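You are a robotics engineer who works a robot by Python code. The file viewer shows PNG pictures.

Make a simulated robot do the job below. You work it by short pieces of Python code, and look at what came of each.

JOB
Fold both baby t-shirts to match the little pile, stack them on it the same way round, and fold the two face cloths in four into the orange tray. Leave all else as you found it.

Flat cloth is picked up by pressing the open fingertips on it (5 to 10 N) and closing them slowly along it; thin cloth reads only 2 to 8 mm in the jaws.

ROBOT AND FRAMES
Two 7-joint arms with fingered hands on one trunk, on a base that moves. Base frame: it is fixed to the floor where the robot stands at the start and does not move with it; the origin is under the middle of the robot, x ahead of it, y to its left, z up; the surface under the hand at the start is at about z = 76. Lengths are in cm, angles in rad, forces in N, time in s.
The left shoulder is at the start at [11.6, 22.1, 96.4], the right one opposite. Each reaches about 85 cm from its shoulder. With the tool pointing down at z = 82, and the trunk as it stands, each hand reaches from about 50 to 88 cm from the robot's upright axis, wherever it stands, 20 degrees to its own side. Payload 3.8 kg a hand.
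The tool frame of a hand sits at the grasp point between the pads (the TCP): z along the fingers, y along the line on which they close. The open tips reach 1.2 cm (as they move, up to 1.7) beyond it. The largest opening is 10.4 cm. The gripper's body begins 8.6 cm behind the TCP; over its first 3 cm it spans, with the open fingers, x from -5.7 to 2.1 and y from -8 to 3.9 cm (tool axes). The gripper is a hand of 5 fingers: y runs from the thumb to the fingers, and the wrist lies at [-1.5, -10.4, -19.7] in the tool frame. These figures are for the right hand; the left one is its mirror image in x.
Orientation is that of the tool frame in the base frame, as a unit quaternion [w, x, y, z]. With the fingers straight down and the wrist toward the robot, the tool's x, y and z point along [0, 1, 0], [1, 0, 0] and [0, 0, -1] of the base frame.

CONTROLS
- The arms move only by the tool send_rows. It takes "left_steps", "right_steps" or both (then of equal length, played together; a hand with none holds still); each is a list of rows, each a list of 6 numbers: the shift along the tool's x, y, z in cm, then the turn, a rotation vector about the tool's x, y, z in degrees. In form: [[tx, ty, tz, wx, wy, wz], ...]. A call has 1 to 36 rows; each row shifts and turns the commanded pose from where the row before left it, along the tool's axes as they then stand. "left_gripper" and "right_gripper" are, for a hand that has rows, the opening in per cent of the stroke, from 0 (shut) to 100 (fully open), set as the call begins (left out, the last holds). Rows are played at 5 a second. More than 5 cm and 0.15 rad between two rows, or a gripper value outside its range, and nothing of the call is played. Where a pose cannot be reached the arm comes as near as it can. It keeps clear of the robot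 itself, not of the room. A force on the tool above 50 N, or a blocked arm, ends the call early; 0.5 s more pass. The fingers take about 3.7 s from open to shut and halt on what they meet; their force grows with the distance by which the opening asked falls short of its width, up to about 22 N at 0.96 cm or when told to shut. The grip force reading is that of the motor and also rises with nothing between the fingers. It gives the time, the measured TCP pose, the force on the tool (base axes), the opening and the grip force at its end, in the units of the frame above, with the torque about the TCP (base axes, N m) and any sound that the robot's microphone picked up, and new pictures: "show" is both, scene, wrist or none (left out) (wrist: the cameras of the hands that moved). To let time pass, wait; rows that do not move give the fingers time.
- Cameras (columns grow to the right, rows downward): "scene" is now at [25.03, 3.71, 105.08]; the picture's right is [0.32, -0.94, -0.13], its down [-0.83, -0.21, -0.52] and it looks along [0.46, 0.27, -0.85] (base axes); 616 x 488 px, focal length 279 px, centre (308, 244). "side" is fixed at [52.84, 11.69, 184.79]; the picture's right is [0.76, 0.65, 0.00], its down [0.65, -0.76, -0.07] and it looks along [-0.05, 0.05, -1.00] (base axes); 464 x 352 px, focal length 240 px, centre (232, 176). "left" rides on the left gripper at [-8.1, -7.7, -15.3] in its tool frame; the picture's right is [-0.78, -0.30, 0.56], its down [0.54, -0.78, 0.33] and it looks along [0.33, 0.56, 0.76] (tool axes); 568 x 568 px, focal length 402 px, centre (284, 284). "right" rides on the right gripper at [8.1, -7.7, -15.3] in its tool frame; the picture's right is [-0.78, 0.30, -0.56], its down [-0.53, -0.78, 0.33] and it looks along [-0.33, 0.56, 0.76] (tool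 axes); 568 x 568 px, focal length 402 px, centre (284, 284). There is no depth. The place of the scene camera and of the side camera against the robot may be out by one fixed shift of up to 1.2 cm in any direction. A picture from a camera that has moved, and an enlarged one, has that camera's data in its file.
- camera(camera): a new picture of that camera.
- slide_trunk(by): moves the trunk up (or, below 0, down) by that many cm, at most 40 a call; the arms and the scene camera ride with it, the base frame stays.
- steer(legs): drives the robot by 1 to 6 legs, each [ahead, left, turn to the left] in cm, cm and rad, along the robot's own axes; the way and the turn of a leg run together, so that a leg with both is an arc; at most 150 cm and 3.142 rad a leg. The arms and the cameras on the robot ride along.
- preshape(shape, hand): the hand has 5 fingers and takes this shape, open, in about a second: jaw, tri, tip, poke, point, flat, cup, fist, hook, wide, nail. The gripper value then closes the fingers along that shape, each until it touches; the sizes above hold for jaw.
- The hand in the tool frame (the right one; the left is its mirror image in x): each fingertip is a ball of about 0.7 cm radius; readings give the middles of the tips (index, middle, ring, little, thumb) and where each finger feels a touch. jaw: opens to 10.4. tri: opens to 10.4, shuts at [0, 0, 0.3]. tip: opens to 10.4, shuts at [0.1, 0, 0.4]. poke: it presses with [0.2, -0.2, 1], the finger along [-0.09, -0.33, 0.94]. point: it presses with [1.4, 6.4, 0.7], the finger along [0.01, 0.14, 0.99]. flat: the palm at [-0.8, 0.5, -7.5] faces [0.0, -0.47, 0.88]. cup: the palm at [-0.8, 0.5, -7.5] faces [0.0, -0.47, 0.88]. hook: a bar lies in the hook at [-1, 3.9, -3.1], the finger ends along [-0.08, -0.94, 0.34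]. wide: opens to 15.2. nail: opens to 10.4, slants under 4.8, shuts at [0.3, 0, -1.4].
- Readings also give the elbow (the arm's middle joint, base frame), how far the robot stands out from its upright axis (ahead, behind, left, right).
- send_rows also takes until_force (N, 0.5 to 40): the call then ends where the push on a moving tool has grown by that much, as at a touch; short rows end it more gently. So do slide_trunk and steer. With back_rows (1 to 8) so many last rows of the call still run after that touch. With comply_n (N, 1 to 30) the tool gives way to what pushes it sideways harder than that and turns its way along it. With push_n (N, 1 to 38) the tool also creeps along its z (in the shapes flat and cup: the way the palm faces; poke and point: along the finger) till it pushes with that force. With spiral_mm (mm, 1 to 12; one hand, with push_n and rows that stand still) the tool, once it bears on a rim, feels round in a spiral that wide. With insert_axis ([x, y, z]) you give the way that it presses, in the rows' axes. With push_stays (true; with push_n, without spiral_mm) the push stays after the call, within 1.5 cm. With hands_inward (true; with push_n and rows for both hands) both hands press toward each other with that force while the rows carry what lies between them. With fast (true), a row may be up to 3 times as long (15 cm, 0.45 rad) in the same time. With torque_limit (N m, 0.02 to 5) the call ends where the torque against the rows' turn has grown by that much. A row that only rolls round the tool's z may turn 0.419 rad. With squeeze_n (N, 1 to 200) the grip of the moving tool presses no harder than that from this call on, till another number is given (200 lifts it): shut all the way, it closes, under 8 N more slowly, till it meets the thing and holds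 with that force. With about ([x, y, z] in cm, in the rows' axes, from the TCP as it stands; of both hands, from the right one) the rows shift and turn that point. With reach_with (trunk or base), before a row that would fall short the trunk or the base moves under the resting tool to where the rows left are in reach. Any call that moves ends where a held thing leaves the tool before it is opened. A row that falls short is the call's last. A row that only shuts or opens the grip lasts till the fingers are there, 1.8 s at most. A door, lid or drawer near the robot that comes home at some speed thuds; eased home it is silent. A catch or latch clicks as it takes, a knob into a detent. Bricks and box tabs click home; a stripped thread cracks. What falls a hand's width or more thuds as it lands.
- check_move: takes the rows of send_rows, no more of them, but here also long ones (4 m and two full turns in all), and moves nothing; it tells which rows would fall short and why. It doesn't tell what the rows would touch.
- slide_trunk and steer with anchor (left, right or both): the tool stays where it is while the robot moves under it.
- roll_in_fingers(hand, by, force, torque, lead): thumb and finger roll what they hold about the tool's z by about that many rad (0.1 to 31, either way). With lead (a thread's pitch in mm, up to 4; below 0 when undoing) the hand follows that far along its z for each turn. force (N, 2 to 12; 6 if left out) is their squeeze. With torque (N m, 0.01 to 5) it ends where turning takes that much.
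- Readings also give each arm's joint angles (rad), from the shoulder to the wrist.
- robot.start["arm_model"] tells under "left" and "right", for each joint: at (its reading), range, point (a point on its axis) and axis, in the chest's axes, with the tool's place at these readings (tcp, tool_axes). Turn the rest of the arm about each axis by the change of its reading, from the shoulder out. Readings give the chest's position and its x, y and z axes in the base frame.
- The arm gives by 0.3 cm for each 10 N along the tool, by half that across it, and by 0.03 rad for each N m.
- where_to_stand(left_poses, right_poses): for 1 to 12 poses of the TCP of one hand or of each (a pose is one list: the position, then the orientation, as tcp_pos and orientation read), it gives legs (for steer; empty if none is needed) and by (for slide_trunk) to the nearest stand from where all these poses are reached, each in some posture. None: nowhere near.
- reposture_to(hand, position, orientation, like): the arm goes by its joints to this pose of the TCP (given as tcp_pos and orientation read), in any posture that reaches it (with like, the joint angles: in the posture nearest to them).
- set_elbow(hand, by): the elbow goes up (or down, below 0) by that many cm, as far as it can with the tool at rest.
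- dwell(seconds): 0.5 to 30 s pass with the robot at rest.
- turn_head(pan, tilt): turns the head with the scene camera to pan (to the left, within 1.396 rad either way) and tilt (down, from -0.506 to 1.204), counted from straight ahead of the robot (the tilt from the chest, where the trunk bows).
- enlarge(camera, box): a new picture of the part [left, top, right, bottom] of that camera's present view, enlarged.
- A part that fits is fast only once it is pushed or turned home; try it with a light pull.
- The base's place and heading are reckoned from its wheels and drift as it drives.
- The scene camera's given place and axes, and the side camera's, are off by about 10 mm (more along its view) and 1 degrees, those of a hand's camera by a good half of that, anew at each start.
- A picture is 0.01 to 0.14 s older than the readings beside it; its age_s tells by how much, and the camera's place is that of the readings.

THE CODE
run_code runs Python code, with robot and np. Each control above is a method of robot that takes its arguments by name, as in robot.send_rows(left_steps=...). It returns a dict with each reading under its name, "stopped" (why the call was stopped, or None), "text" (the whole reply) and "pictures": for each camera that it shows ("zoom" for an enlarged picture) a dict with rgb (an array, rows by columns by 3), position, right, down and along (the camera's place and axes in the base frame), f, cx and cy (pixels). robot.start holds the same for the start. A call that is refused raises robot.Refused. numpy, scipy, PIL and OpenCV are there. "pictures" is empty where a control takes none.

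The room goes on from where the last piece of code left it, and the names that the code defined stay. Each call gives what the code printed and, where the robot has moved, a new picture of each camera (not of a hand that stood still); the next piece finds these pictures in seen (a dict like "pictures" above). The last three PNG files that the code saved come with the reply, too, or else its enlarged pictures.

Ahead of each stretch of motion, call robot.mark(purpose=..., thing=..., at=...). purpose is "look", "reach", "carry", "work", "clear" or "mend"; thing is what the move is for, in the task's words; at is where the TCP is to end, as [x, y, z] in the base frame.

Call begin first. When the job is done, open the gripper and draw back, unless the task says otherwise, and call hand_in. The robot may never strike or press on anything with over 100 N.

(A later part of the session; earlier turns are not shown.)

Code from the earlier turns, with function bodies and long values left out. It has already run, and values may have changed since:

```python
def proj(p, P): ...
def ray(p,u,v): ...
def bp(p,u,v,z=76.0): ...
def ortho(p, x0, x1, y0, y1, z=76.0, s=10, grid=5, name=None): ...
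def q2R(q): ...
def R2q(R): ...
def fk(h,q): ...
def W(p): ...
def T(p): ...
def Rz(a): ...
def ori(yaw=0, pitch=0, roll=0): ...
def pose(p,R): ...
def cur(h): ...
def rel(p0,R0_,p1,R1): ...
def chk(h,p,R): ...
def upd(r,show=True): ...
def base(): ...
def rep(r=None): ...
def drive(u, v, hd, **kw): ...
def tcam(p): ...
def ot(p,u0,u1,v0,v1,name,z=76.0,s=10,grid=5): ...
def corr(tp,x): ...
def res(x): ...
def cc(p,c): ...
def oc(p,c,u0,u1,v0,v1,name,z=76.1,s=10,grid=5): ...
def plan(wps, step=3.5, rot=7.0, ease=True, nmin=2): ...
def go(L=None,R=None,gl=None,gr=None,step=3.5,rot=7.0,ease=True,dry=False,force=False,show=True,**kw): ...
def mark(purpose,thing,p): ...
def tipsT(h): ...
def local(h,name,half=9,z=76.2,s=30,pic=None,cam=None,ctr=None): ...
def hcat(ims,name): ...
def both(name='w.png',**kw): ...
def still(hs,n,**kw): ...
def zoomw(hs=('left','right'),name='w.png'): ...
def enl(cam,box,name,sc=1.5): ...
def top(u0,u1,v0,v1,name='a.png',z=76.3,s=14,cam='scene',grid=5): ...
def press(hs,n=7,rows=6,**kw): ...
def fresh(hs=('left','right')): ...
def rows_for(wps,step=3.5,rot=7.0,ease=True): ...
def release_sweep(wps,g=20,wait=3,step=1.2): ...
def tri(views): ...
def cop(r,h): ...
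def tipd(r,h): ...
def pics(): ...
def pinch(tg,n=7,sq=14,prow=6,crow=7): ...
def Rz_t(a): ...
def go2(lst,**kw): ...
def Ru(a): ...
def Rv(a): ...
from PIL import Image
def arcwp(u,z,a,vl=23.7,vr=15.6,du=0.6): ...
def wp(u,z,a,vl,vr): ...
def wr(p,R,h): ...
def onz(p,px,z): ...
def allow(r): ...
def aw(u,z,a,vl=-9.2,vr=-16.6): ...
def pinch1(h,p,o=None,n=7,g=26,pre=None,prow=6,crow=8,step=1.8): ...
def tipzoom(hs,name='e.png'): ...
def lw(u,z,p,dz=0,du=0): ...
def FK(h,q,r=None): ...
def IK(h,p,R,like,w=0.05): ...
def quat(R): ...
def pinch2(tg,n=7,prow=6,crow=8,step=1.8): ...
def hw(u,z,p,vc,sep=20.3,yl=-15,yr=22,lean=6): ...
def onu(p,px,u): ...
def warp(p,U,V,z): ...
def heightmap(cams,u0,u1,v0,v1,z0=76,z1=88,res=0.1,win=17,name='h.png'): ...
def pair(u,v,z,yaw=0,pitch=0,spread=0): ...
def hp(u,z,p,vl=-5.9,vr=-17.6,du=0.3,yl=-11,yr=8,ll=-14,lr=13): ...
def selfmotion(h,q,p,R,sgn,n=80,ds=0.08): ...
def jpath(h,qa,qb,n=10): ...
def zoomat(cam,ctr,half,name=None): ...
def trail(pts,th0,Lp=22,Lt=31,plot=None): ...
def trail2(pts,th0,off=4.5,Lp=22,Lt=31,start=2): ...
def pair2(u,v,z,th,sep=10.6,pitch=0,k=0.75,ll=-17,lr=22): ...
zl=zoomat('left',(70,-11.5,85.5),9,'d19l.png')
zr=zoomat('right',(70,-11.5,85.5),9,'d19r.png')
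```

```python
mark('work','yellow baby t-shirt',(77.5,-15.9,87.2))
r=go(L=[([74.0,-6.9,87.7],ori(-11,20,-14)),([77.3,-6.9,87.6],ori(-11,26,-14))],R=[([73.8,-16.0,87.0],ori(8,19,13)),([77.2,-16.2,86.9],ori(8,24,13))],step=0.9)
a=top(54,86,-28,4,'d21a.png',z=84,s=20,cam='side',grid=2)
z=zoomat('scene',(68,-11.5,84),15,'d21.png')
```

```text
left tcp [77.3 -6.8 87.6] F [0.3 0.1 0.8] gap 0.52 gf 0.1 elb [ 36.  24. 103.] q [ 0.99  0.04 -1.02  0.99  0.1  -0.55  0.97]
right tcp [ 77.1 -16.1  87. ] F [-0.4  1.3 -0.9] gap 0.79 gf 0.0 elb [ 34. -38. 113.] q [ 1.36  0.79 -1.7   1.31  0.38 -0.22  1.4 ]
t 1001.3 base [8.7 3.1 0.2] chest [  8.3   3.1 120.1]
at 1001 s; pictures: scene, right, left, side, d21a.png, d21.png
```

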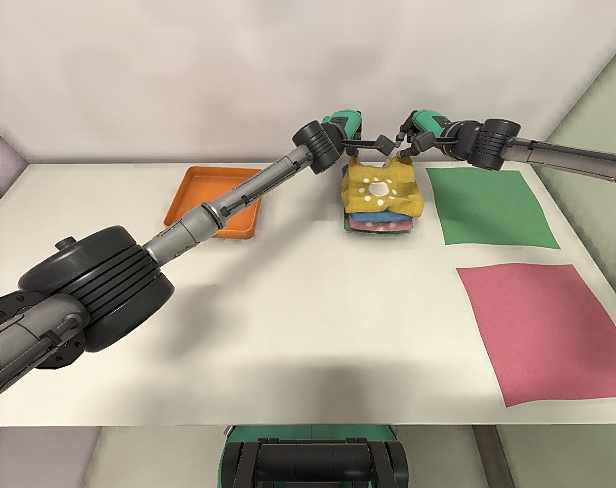

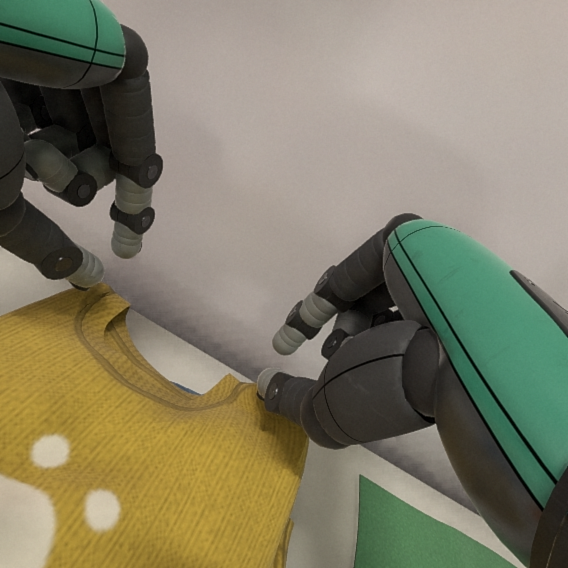

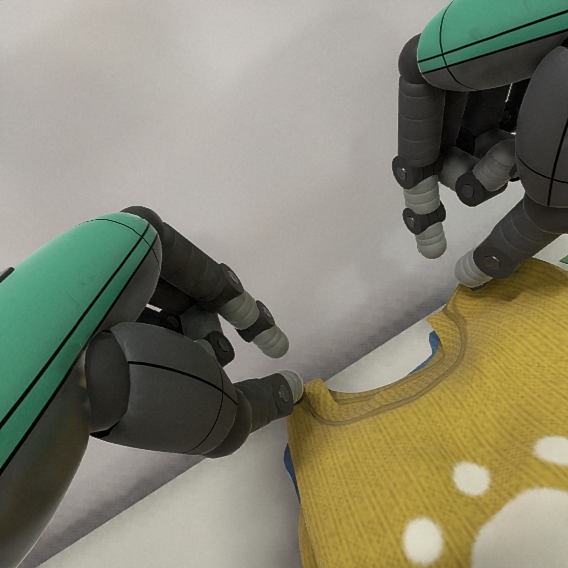

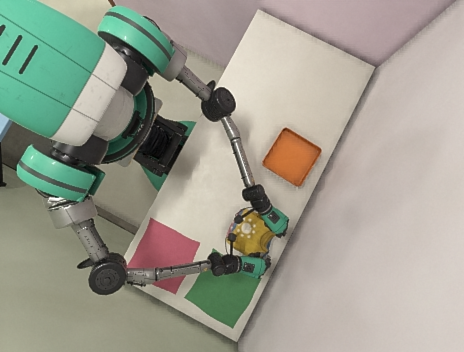

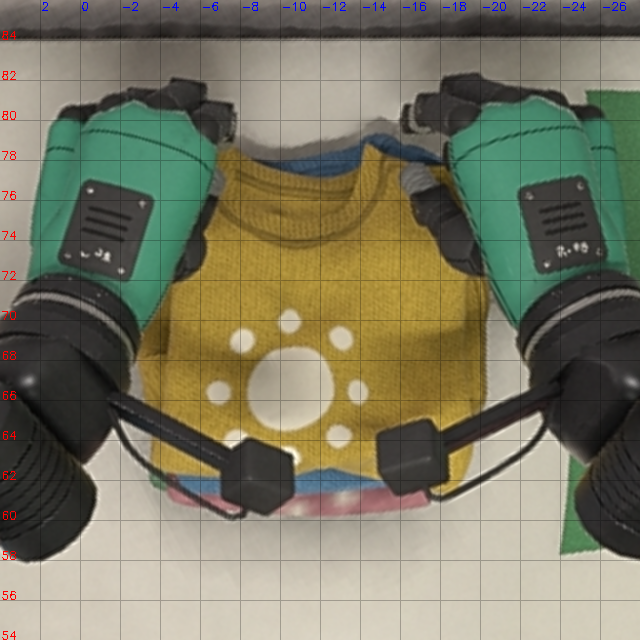

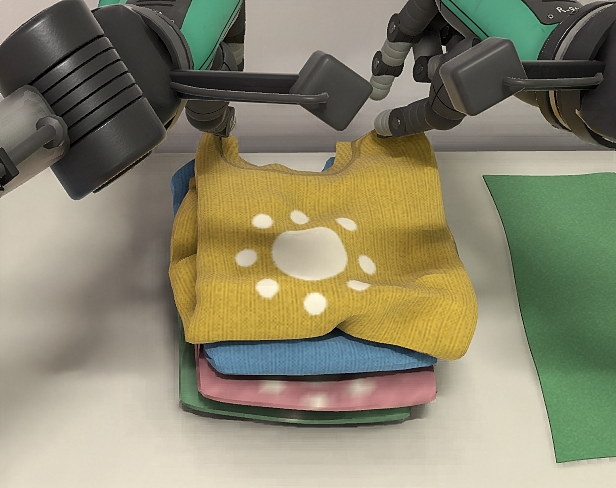

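```python
mark('clear','yellow baby t-shirt',(56,-24,95))
r=go(L=[([76.0,-5.5,91.5],ori(-11,26,-14)),([66,3,96],ori(-10,18,-8)),([54,10,94],ori(-8,6,-3))],R=[([76,-17.5,91.0],ori(8,24,13)),([67,-22,96],ori(0,18,8)),([55,-25,94],ori(-8,6,2))],step=3.0)
a=top(54,86,-28,4,'d22a.png',z=84,s=20,cam='side',grid=2)
z=zoomat('scene',(68,-11.5,83),15,'d22.png')
```

```text
left tcp [54. 10. 94.] F [ 0.2 -0.1  0.8] gap 0.52 gf 0.1 elb [ 28.  43. 103.] q [ 0.78  0.73 -0.93  2.24  0.42 -1.46  1.01]
right tcp [ 54.9 -25.1  93.8] F [-0.  -0.1 -0.9] gap 0.79 gf 0.1 elb [ 19. -48. 119.] q [ 1.72  1.44 -1.89  2.27  0.69 -1.    1.29]
t 1004.4 base [8.7 3.1 0.2] chest [  8.2   3.  120.1]
at 1004 s; pictures: scene, right, left, side, d22a.png, d22.png
```

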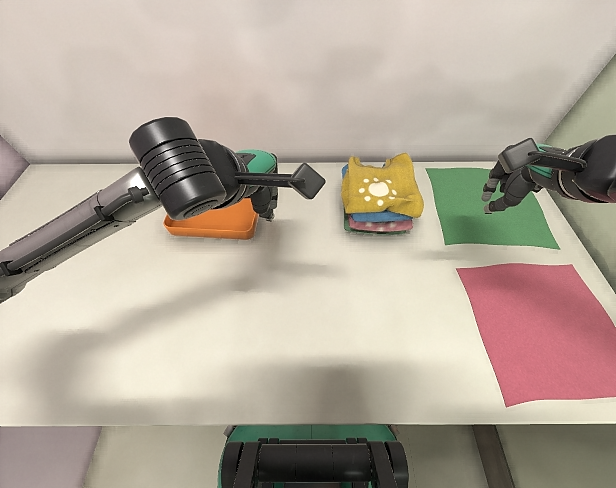

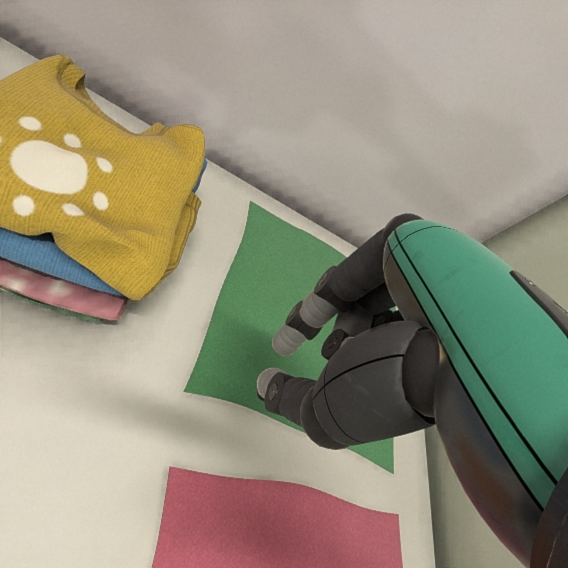

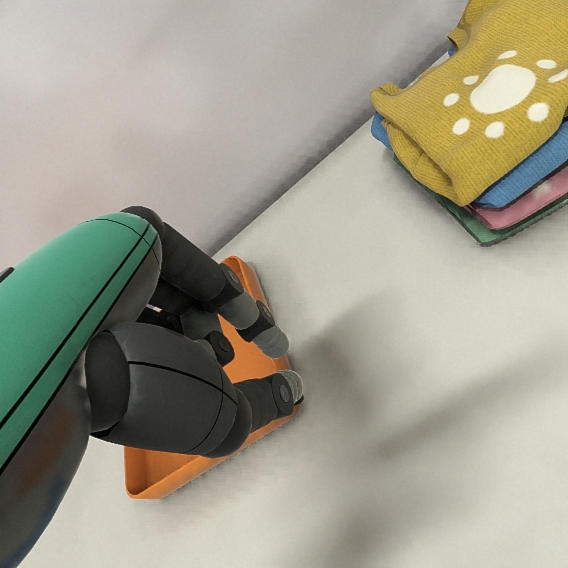

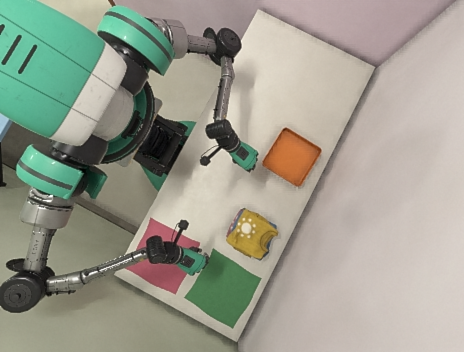

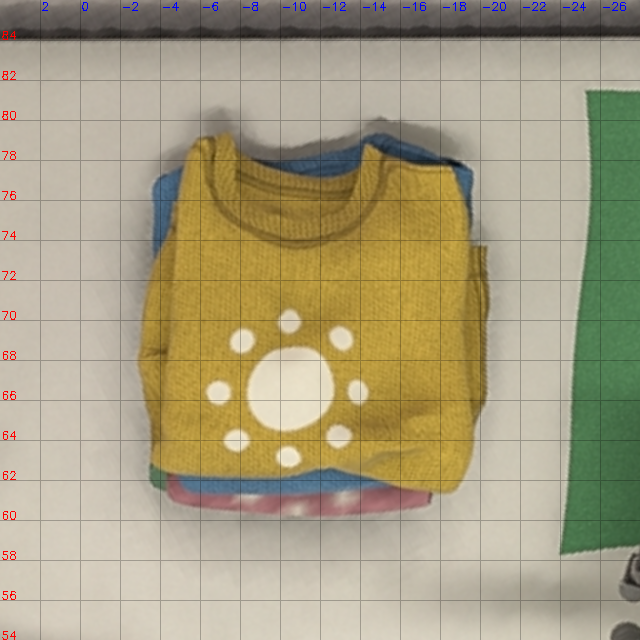

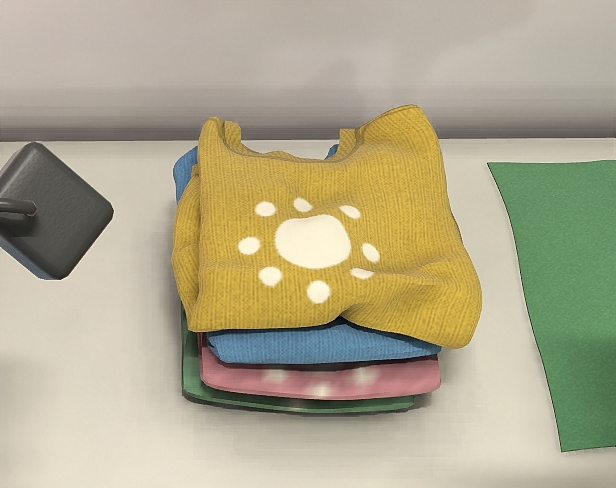

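```python
mark('reach','pink face cloth',(49.3,-20,94))
r=drive(3.0,8.0,0)
top(22,62,-58,-18,'d23a.png',z=76.3,s=16,cam='scene')
top(22,88,-58,40,'d23b.png',z=76.3,s=9,cam='side')
for yaw in (0,10,20):
    o=ori(yaw,0,0)
    print(yaw); go(R=[([42,-29,84],o),([40.3,-30.5,77.5],o),([43.3,6,77.5],o)],dry=True)
```

```text
left tcp [48.4 14.7 94. ] F [ 0.3 -0.1  0.4] gap 0.52 gf 0.0 elb [ 23.  48. 103.] q [ 0.78  0.73 -0.93  2.24  0.42 -1.46  1.01]
right tcp [ 49.3 -20.3  93.8] F [-0.4  0.5 -0.6] gap 0.79 gf 0.1 elb [ 13. -43. 119.] q [ 1.72  1.44 -1.89  2.27  0.69 -1.    1.28]
t 1006.1 base [2.7 8.1 0. ] chest [  2.7   7.9 120.1]
0
CHECK 23 ok
10
CHECK 23 ok
20
CHECK 23 ok
at 1006 s; pictures: scene, right, left, side, d23a.png, d23b.png
```

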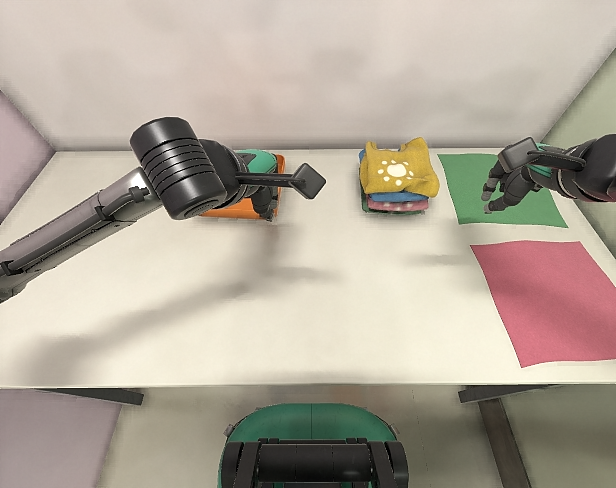

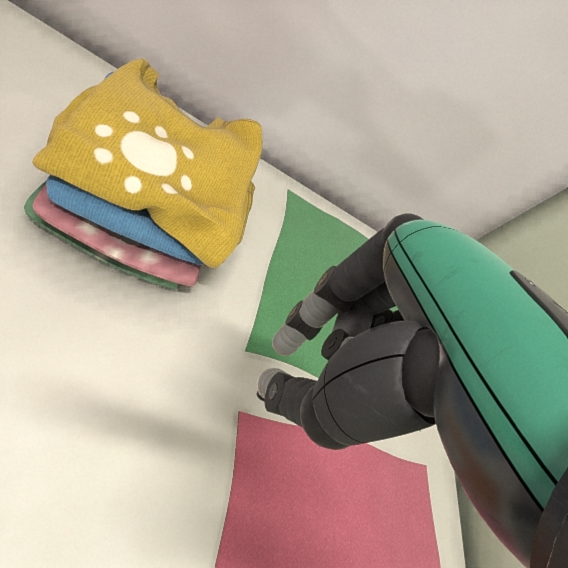

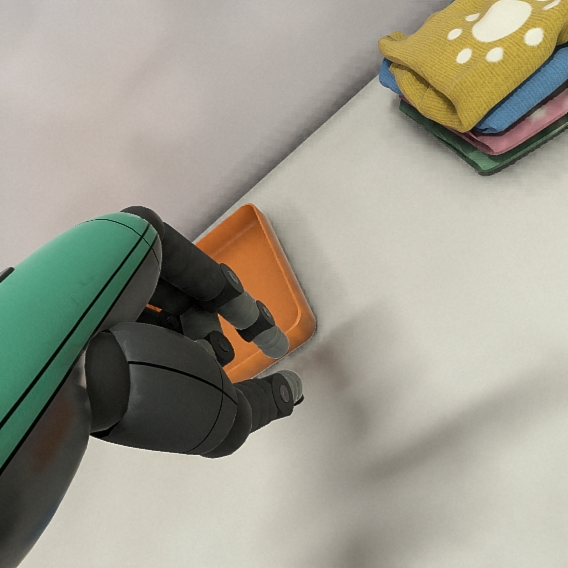

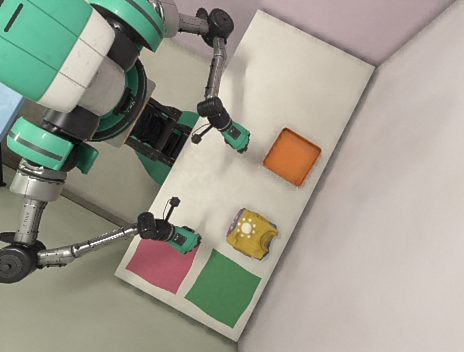

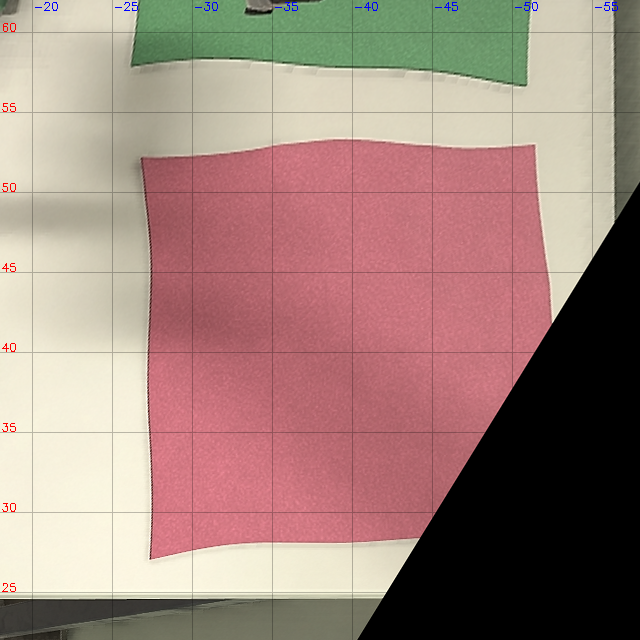

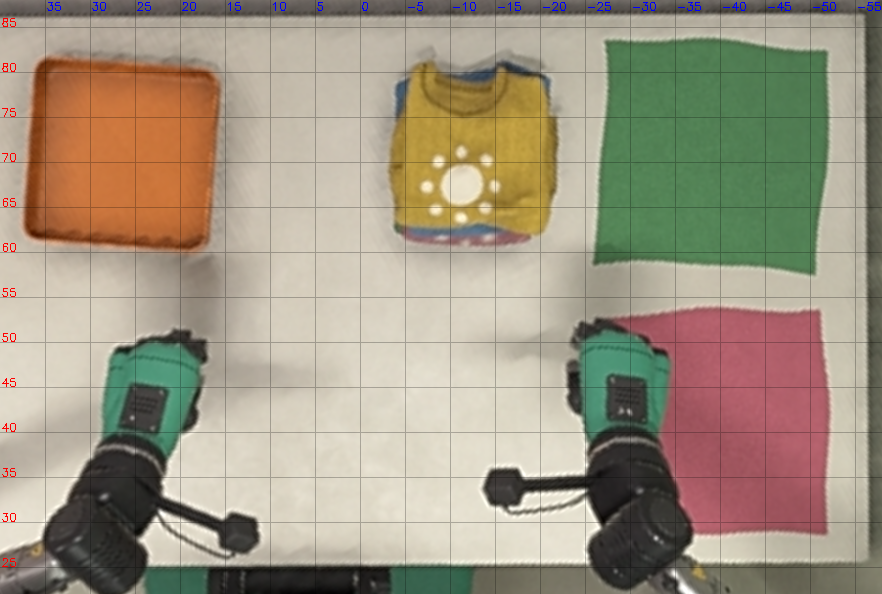

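```python
mark('reach','pink face cloth',(40.2,-30.5,77.4))
oD=ori(5,0,0)
r=go(R=[([42.5,-29,84],oD),([40.2,-30.5,79.5],oD),([40.2,-30.5,77.8],oD)],L=[([45,22,92],ori(-8,2,0)),([42,27,90],ori(-8,0,0)),([41.5,28,89.5],ori(-8,0,0))],gr=60,gl=30,step=2.6)
print(tipsT('right')[[0,4]].round(1),allow(r))
r=press(['right'],4,5)
print(r['right_ft_force'],cur('right')[0].round(1),cop(r,'right'),tipd(r,'right'),r['stopped'])
```

```text
left tcp [41.4 28.  89.6] F [ 0.5 -0.2  0.6] gap 2.68 gf 0.0 elb [ 12.  58. 112.] q [ 0.48  1.31 -0.77  2.45  0.6  -1.15  1.02]
right tcp [ 40.1 -30.5  77.8] F [-0.2  0.  -0.6] gap 6.17 gf 0.1 elb [  6. -43. 118.] q [ 1.46  1.64 -2.11  2.05  0.48 -0.42  1.02]
t 1008.7 base [2.7 8.1 0. ] chest [  2.6   8.  120.1]
[[ 43.9 -30.1  77.4]
 [ 36.3 -30.8  77.5]] ['left : [4.014, -0.873]', 'right : [2.269, 0.0]']
[-0.2, -0.2, 2.1] [ 40.2 -30.4  77.1] (np.float64(-1.1), np.float64(0.7), np.float64(2.1)) [7.7 6.1] None
at 1010 s; pictures: scene, right, left, side
```

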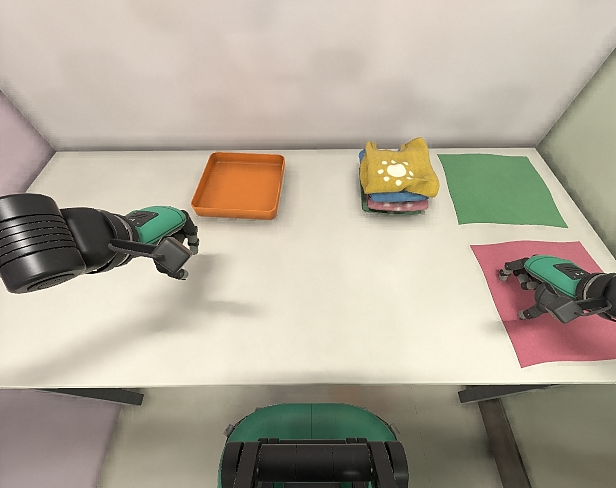

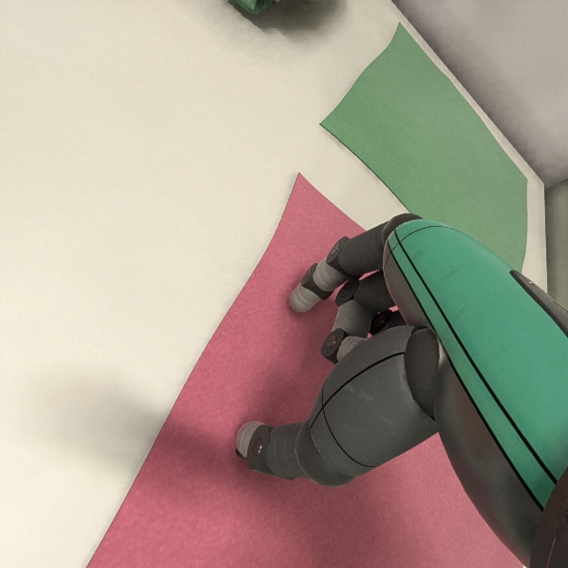

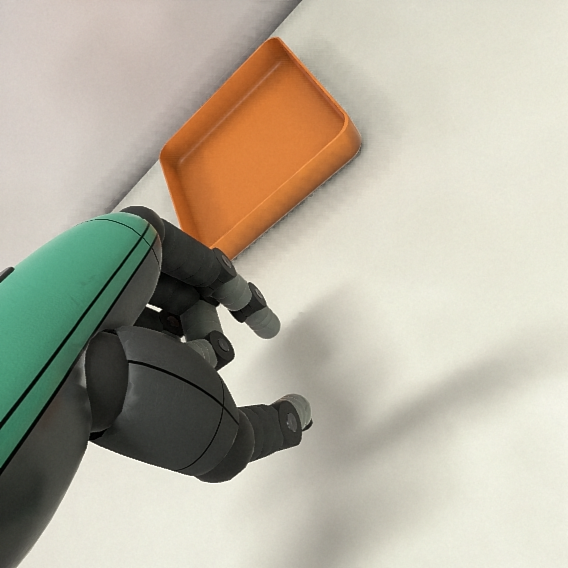

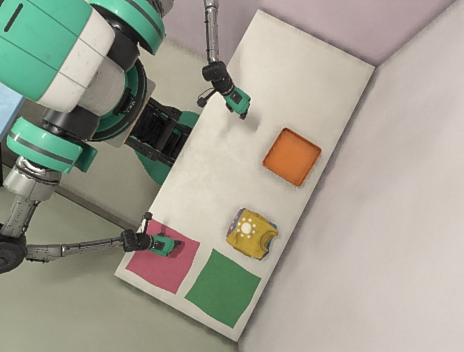

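```python
mark('carry','pink face cloth',(43.4,6.5,77.1))
r=go(R=[([43.4,6.5,77.1],ori(4,0,0))],step=2.2,push_n=3.5)
print(r['stopped'],tipd(r,'right'))
top(24,64,-24,20,'d24a.png',z=76.3,s=16,cam='scene')
```

```text
left tcp [41.4 28.  89.6] F [ 0.4 -0.3  0.3] gap 2.68 gf 0.1 elb [ 12.  58. 112.] q [ 0.48  1.31 -0.77  2.45  0.6  -1.15  1.02]
right tcp [43.3  6.5 77.4] F [-0.1 -1.   2.3] gap 3.22 gf 0.3 elb [ 30. -27. 107.] q [ 1.2   0.54 -1.82  1.96  0.33 -1.31  1.66]
t 1014.2 base [2.7 8.1 0. ] chest [  2.6   8.  120.1]
None [4.52 5.63]
at 1014 s; pictures: scene, right, side, d24a.png
```

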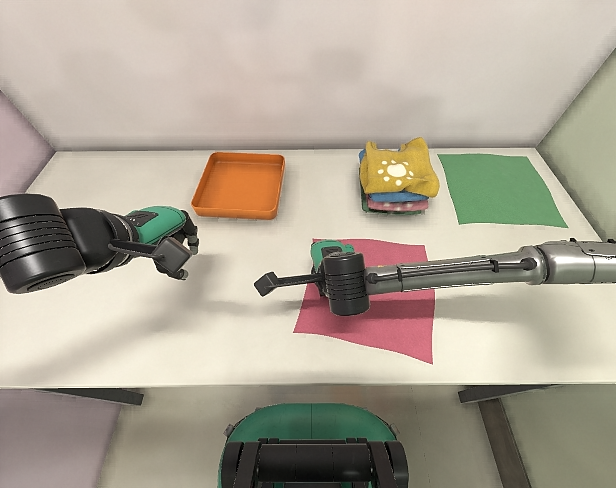

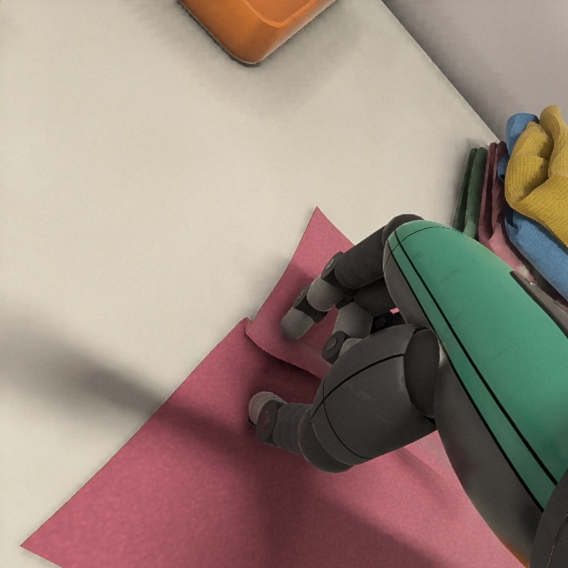

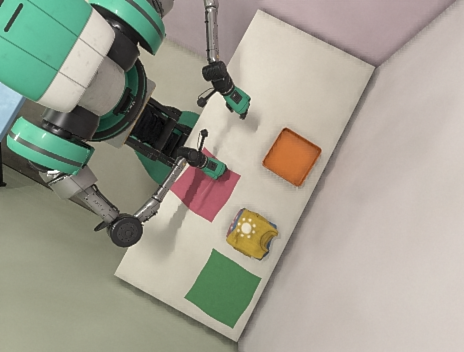

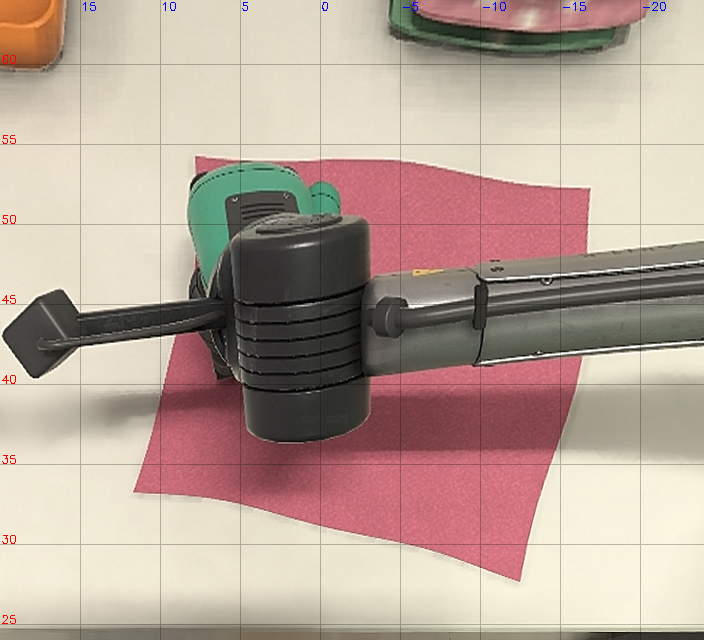

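```python
mark('reach','pink face cloth',(35,-10,84))
r=go(R=[([43.2,5.8,80.5],ori(4,0,0)),([39,-3,85],ori(6,0,0)),([35.5,-10,84],ori(6,0,0))],L=[([41,26,89],ori(-9,0,0)),([39.5,19,87],ori(-11,0,0)),([38,12,84],ori(-13,0,0))],step=2.6,gr=30)
top(22,62,-24,20,'d25a.png',z=76.3,s=16,cam='scene')
top(22,62,-24,20,'d25b.png',z=76.3,s=16,cam='side')
print(tipd(r,'right'),tipd(r,'left'))
```

```text
left tcp [38. 12. 84.] F [ 0.2 -0.3  0.2] gap 2.68 gf 0.0 elb [18. 47. 99.] q [ 0.53  0.7  -1.12  2.32  0.15 -1.48  1.05]
right tcp [ 35.7 -10.1  83.6] F [-0.4  0.4 -0.4] gap 3.17 gf 0.0 elb [ 15. -42. 115.] q [ 1.28  1.32 -1.91  2.51  0.25 -1.1   1.47]
t 1016.8 base [2.7 8.1 0. ] chest [  2.6   8.  120.1]
[4.6  5.48] [4.49 5.48]
at 1017 s; pictures: scene, right, left, side, d25a.png, d25b.png
```

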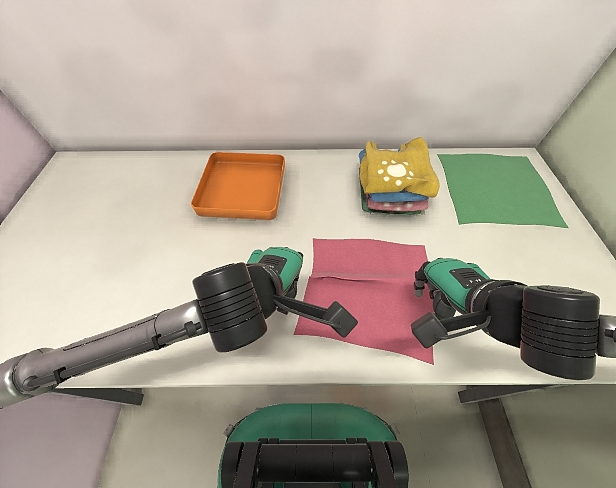

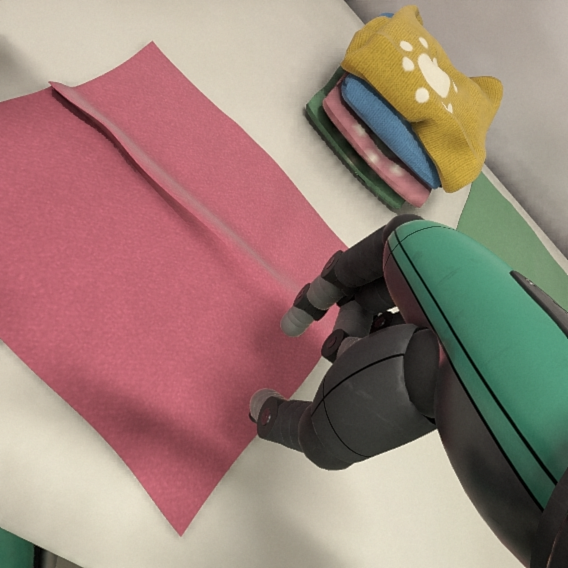

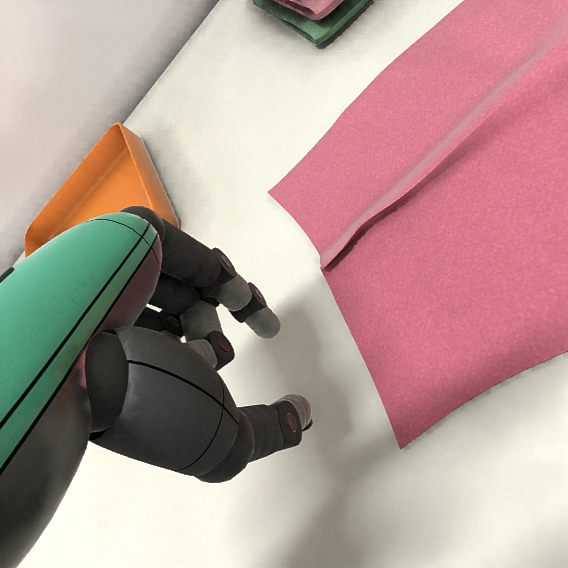

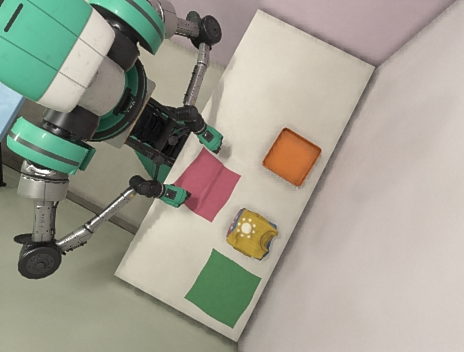

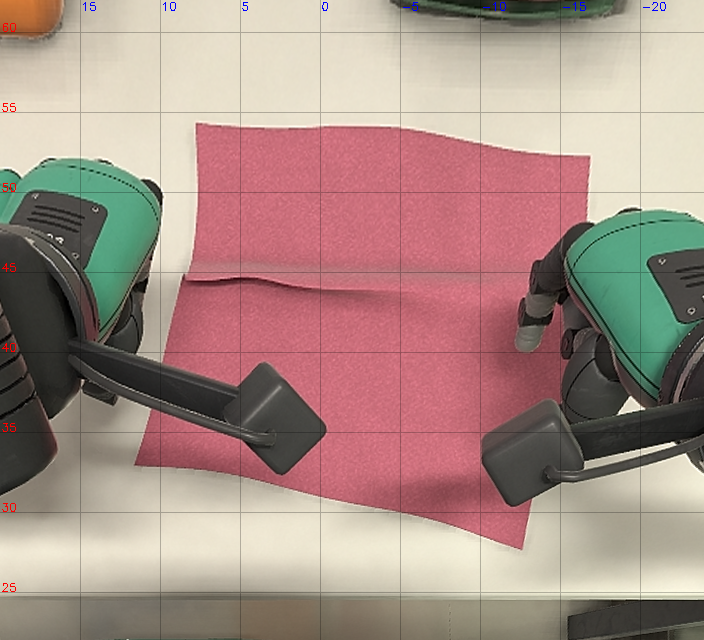

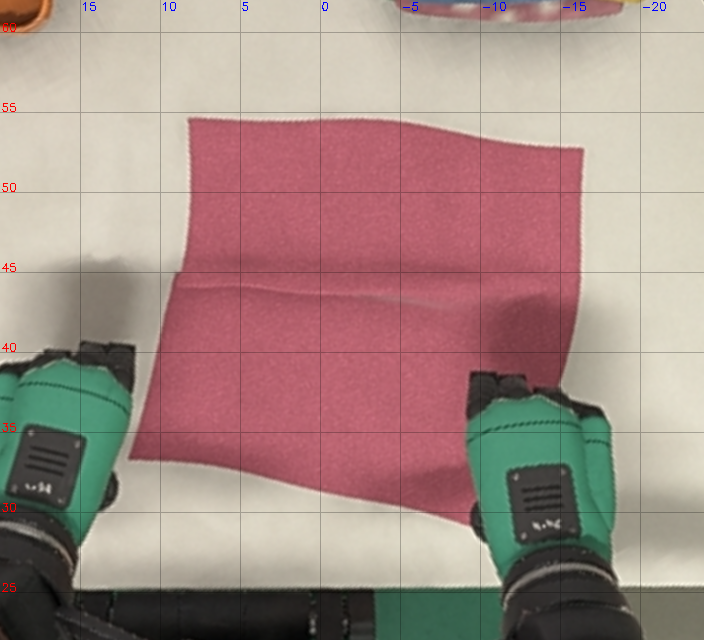

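```python
oL=ori(-13,0,0); oR=ori(-4,0,0)
mark('reach','pink face cloth',(31.0,-11.6,77.3))
r=go(L=[([36.2,10.0,80.2],oL),([35.7,9.5,78.3],oL)],R=[([31.5,-11.4,80.2],oR),([31.0,-11.5,78.3],oR)],step=1.8)
if r:
    print(allow(r),tipd(r,'left'),tipd(r,'right'))
    fresh()
    a=local('left','d26l.png',half=7,z=76.3); b=local('right','d26r.png',half=7,z=76.3); hcat([a,b],'d26.png')
```

```text
CHECK 6 right hand would fall short: row 1, 2 (row 1: joint 4 at its end (1 is at the shoulder); short by 1.0 cm and 0.017 rad; another posture of the arm reaches the last pose; with reach_with the robot looks for a place from which the rows are in reach)
left fingertips at the last pose, as now bent (base frame): [[34.9, 17.1, 77.9], [32.4, 18.0, 83.0], [32.1, 19.6, 83.9], [32.0, 20.8, 84.5], [30.4, 17.1, 78.0]]
right fingertips at the last pose, as now bent (base frame): [[34.8, -4.2, 78.0], [32.3, -5.5, 83.1], [32.3, -7.0, 84.0], [32.4, -8.3, 84.6], [30.4, -4.9, 78.1]]
at 1017 s; pictures: scene, side
```

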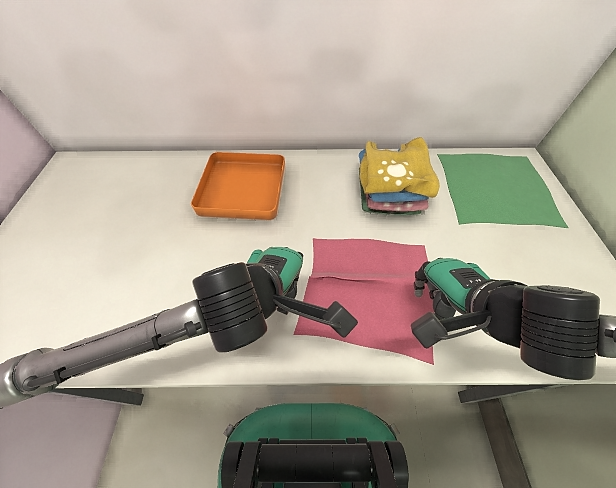

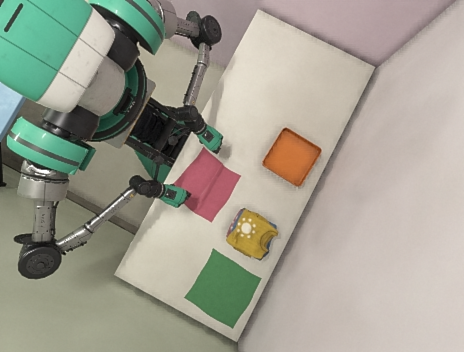

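```python
r=drive(-1.8,7.0,0)
r=go(L=[([35.5,10.0,80.2],oL),([35.7,9.5,78.3],oL)],R=[([31.0,-11.4,80.2],oR),([31.0,-11.5,78.3],oR)],step=1.8)
if r:
    print(allow(r),tipd(r,'left'),tipd(r,'right'))
    fresh()
    a=local('left','d26l.png',half=7,z=76.3); b=local('right','d26r.png',half=7,z=76.3); hcat([a,b],'d26.png')
```

```text
left tcp [33.5 11.  83.9] F [0.1 0.1 0.1] gap 2.68 gf 0.1 elb [13. 46. 99.] q [ 0.53  0.7  -1.12  2.32  0.15 -1.48  1.05]
right tcp [ 31.1 -11.2  83.6] F [-0.2  0.2 -0.8] gap 3.17 gf 0.0 elb [ 11. -43. 115.] q [ 1.28  1.32 -1.91  2.51  0.25 -1.1   1.47]
t 1018.4 base [-1.7  6.8 -0.2] chest [ -1.9   6.9 120.1]
left tcp [35.6  9.4 78.3] F [ 0.2 -0.   0.4] gap 2.68 gf 0.1 elb [13. 44. 97.] q [ 0.51  0.62 -1.16  2.11  0.08 -1.33  1.05]
right tcp [ 30.9 -11.5  78.4] F [-0.3 -0.  -0.9] gap 3.17 gf 0.1 elb [ 13. -41. 112.] q [ 1.14  1.18 -1.92  2.38  0.08 -1.21  1.72]
t 1019.8 base [-1.7  6.9 -0.2] chest [ -2.    6.9 120.1]
['left : [4.189, -1.396]', 'right : [1.571, -0.873]'] [4.49 5.48] [4.6  5.48]
at 1020 s; pictures: scene, right, left, side, d26l.png, d26r.png, d26.png
```

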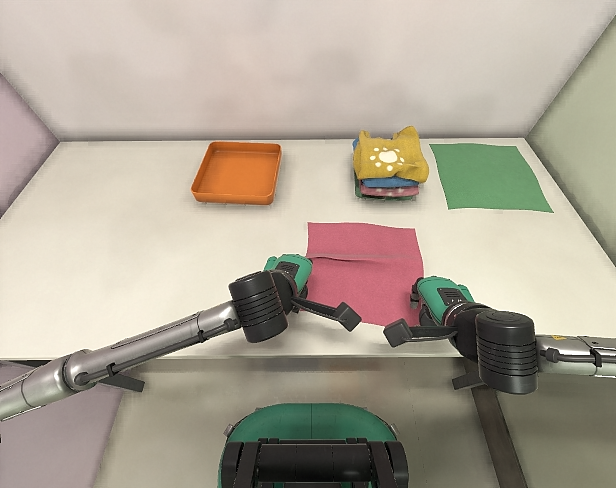

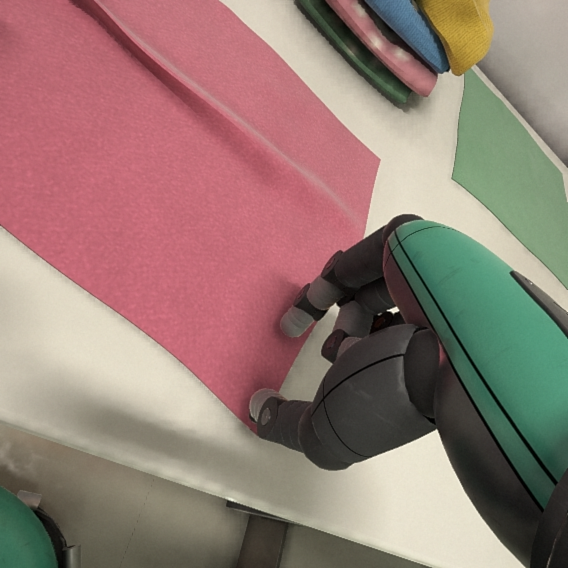

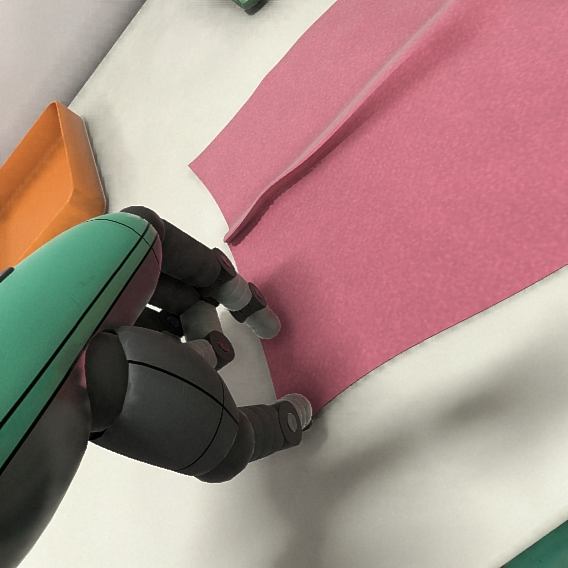

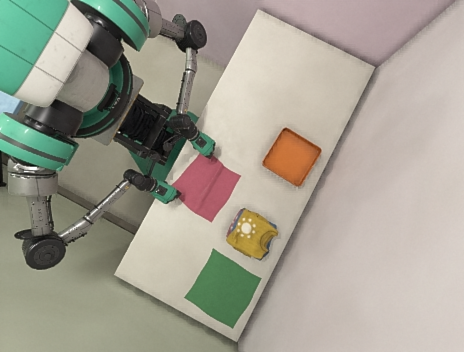

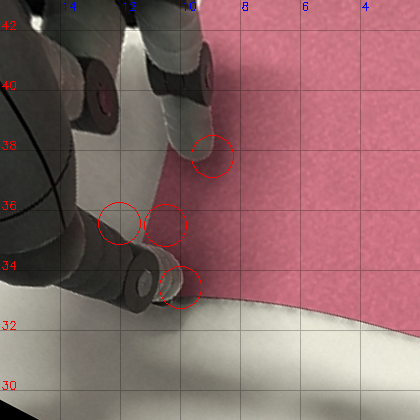

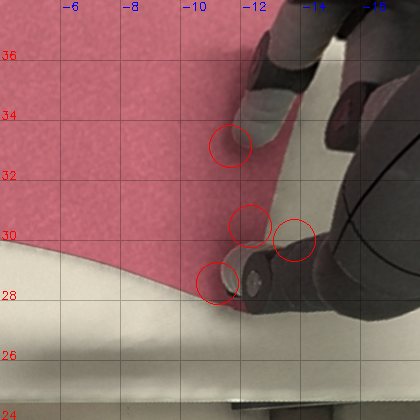

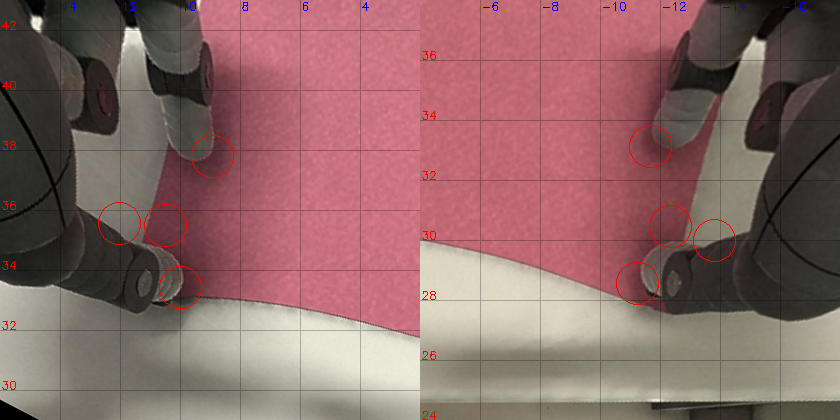

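```python
def pinchn(tg,n=7,prow=4,crow=8,step=1.4,mind=3.6):
    kw={('L' if h=='left' else 'R'):w for h,w in tg.items()}
    r=go(**kw,step=step,show=False)
    if r is None: return None
    hs=list(tg)
    for i in range(4):
        r=press(hs,n,prow if i==0 else 3)
        if r['stopped']: print(r['stopped']); return r
        if min(r[h+'_ft_force'][2] for h in hs)>=n*0.6: break
    for h in hs: print(h,'pressed',cur(h)[0].round(1),[float(x) for x in cop(r,h)],tipd(r,h))
    if min(tipd(r,h)[0] for h in hs)<mind: print('fingers crept'); return r
    r=still(hs,crow,push_n=n,**{h+'_gripper':0 for h in hs})
    for h in hs: print(h,'shut d',tipd(r,h),'gap',r[h+'_finger_gap'],'gf',r[h+'_grasp_force'],cur(h)[0].round(1),r['t'],r['stopped'])
    return r
r=pinchn({'left':[([36.1,9.2,77.5],oL)],'right':[([31.1,-11.2,77.5],oR)]},n=7)
a=zoomat('left',cur('left')[0],6); b=zoomat('right',cur('right')[0],6)
hcat([Image.fromarray(x['rgb']) for x in (a,b)],'d27.png')
top(22,62,-24,20,'d27b.png',z=76.3,s=16,cam='side')
```

```text
left pressed [36.   9.2 77.4] [0.4, -2.0, 7.1] [4.62 5.52]
right pressed [ 31.2 -11.1  77.4] [-0.3, -0.7, 8.3] [4.6  5.48]
left shut d [0.91 6.2 ] gap 0.0 gf 21.7 [36.1  9.2 77.4] 1025.6 None
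right shut d [1.41 6.14] gap 0.0 gf 21.9 [ 31.2 -11.1  77.4] 1025.6 None
at 1026 s; pictures: scene, right, left, side, d27.png, d27b.png
```

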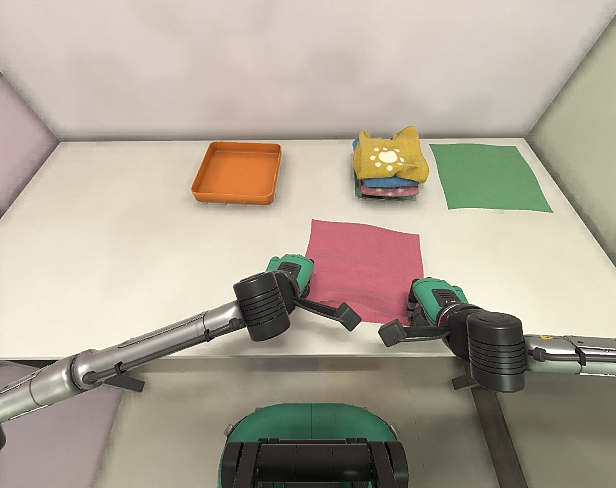

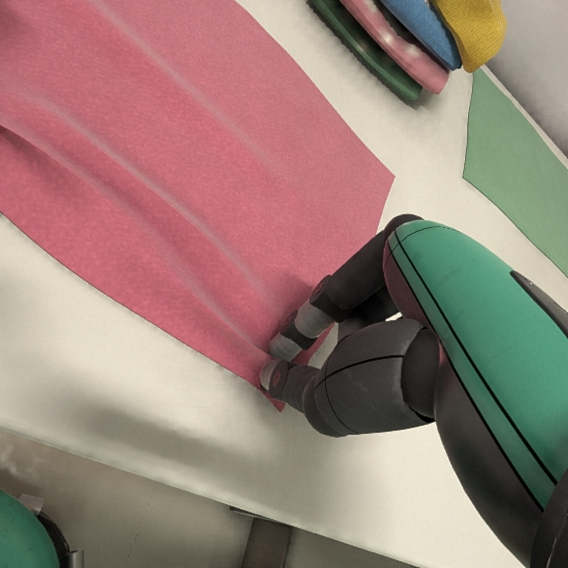

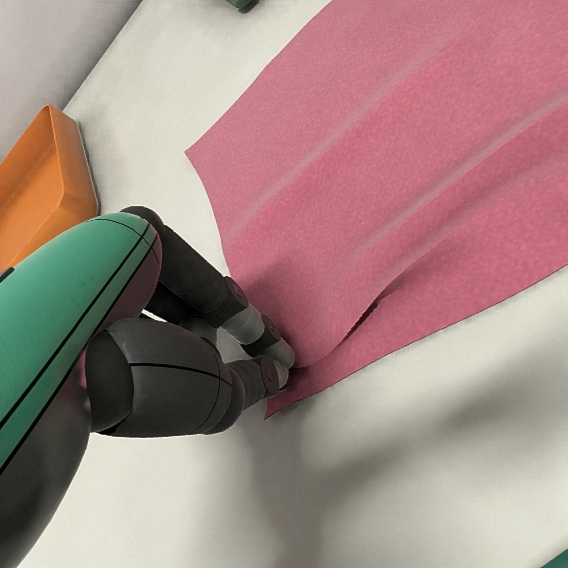

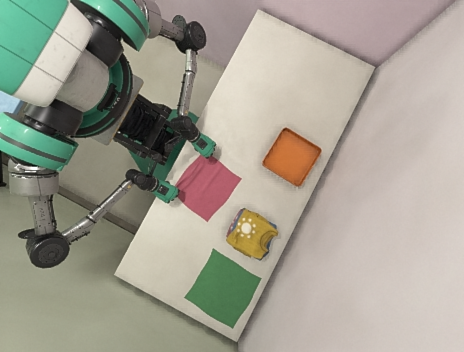

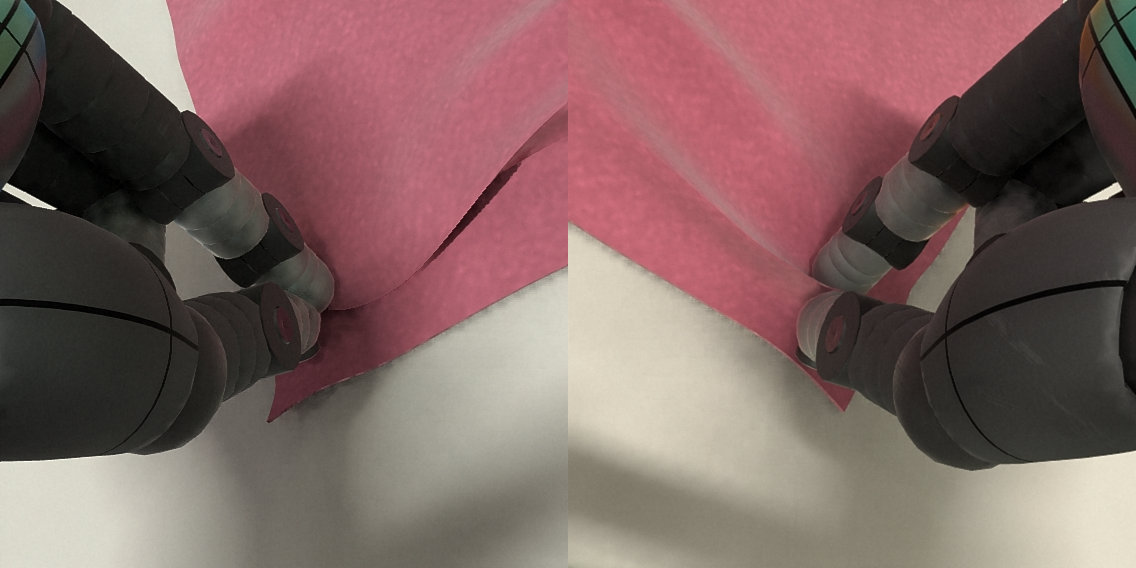

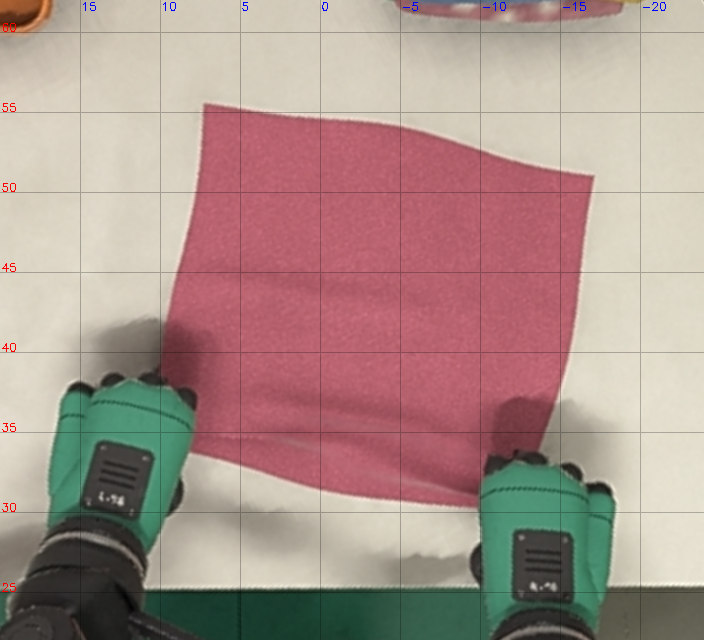

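```python
print(r['left_fingertips'],r['right_fingertips'])
mark('work','pink face cloth',(31.8,-11.3,80))
r=go(L=[([36.7,9.0,80.0],oL)],R=[([31.8,-11.3,80.0],oR)],step=0.9,show=False)
print(r['stopped'],tipd(r,'left'),tipd(r,'right'))
a=zoomat('left',cur('left')[0],7); b=zoomat('right',cur('right')[0],7)
hcat([Image.fromarray(x['rgb']) for x in (a,b)],'d28.png')
```

```text
[[-0.24, 0.31, 0.48], [0.94, -0.2, -5.97], [2.47, -0.43, -6.54], [3.68, -0.54, -6.97], [0.39, -0.29, 0.2]] [[0.19, 0.61, 0.41], [-0.88, -0.2, -5.8], [-2.5, -0.41, -6.48], [-3.67, -0.48, -7.09], [-0.05, -0.77, 0.26]]
None [0.91 6.2 ] [1.41 6.14]
at 1027 s; pictures: scene, right, left, side, d28.png
```

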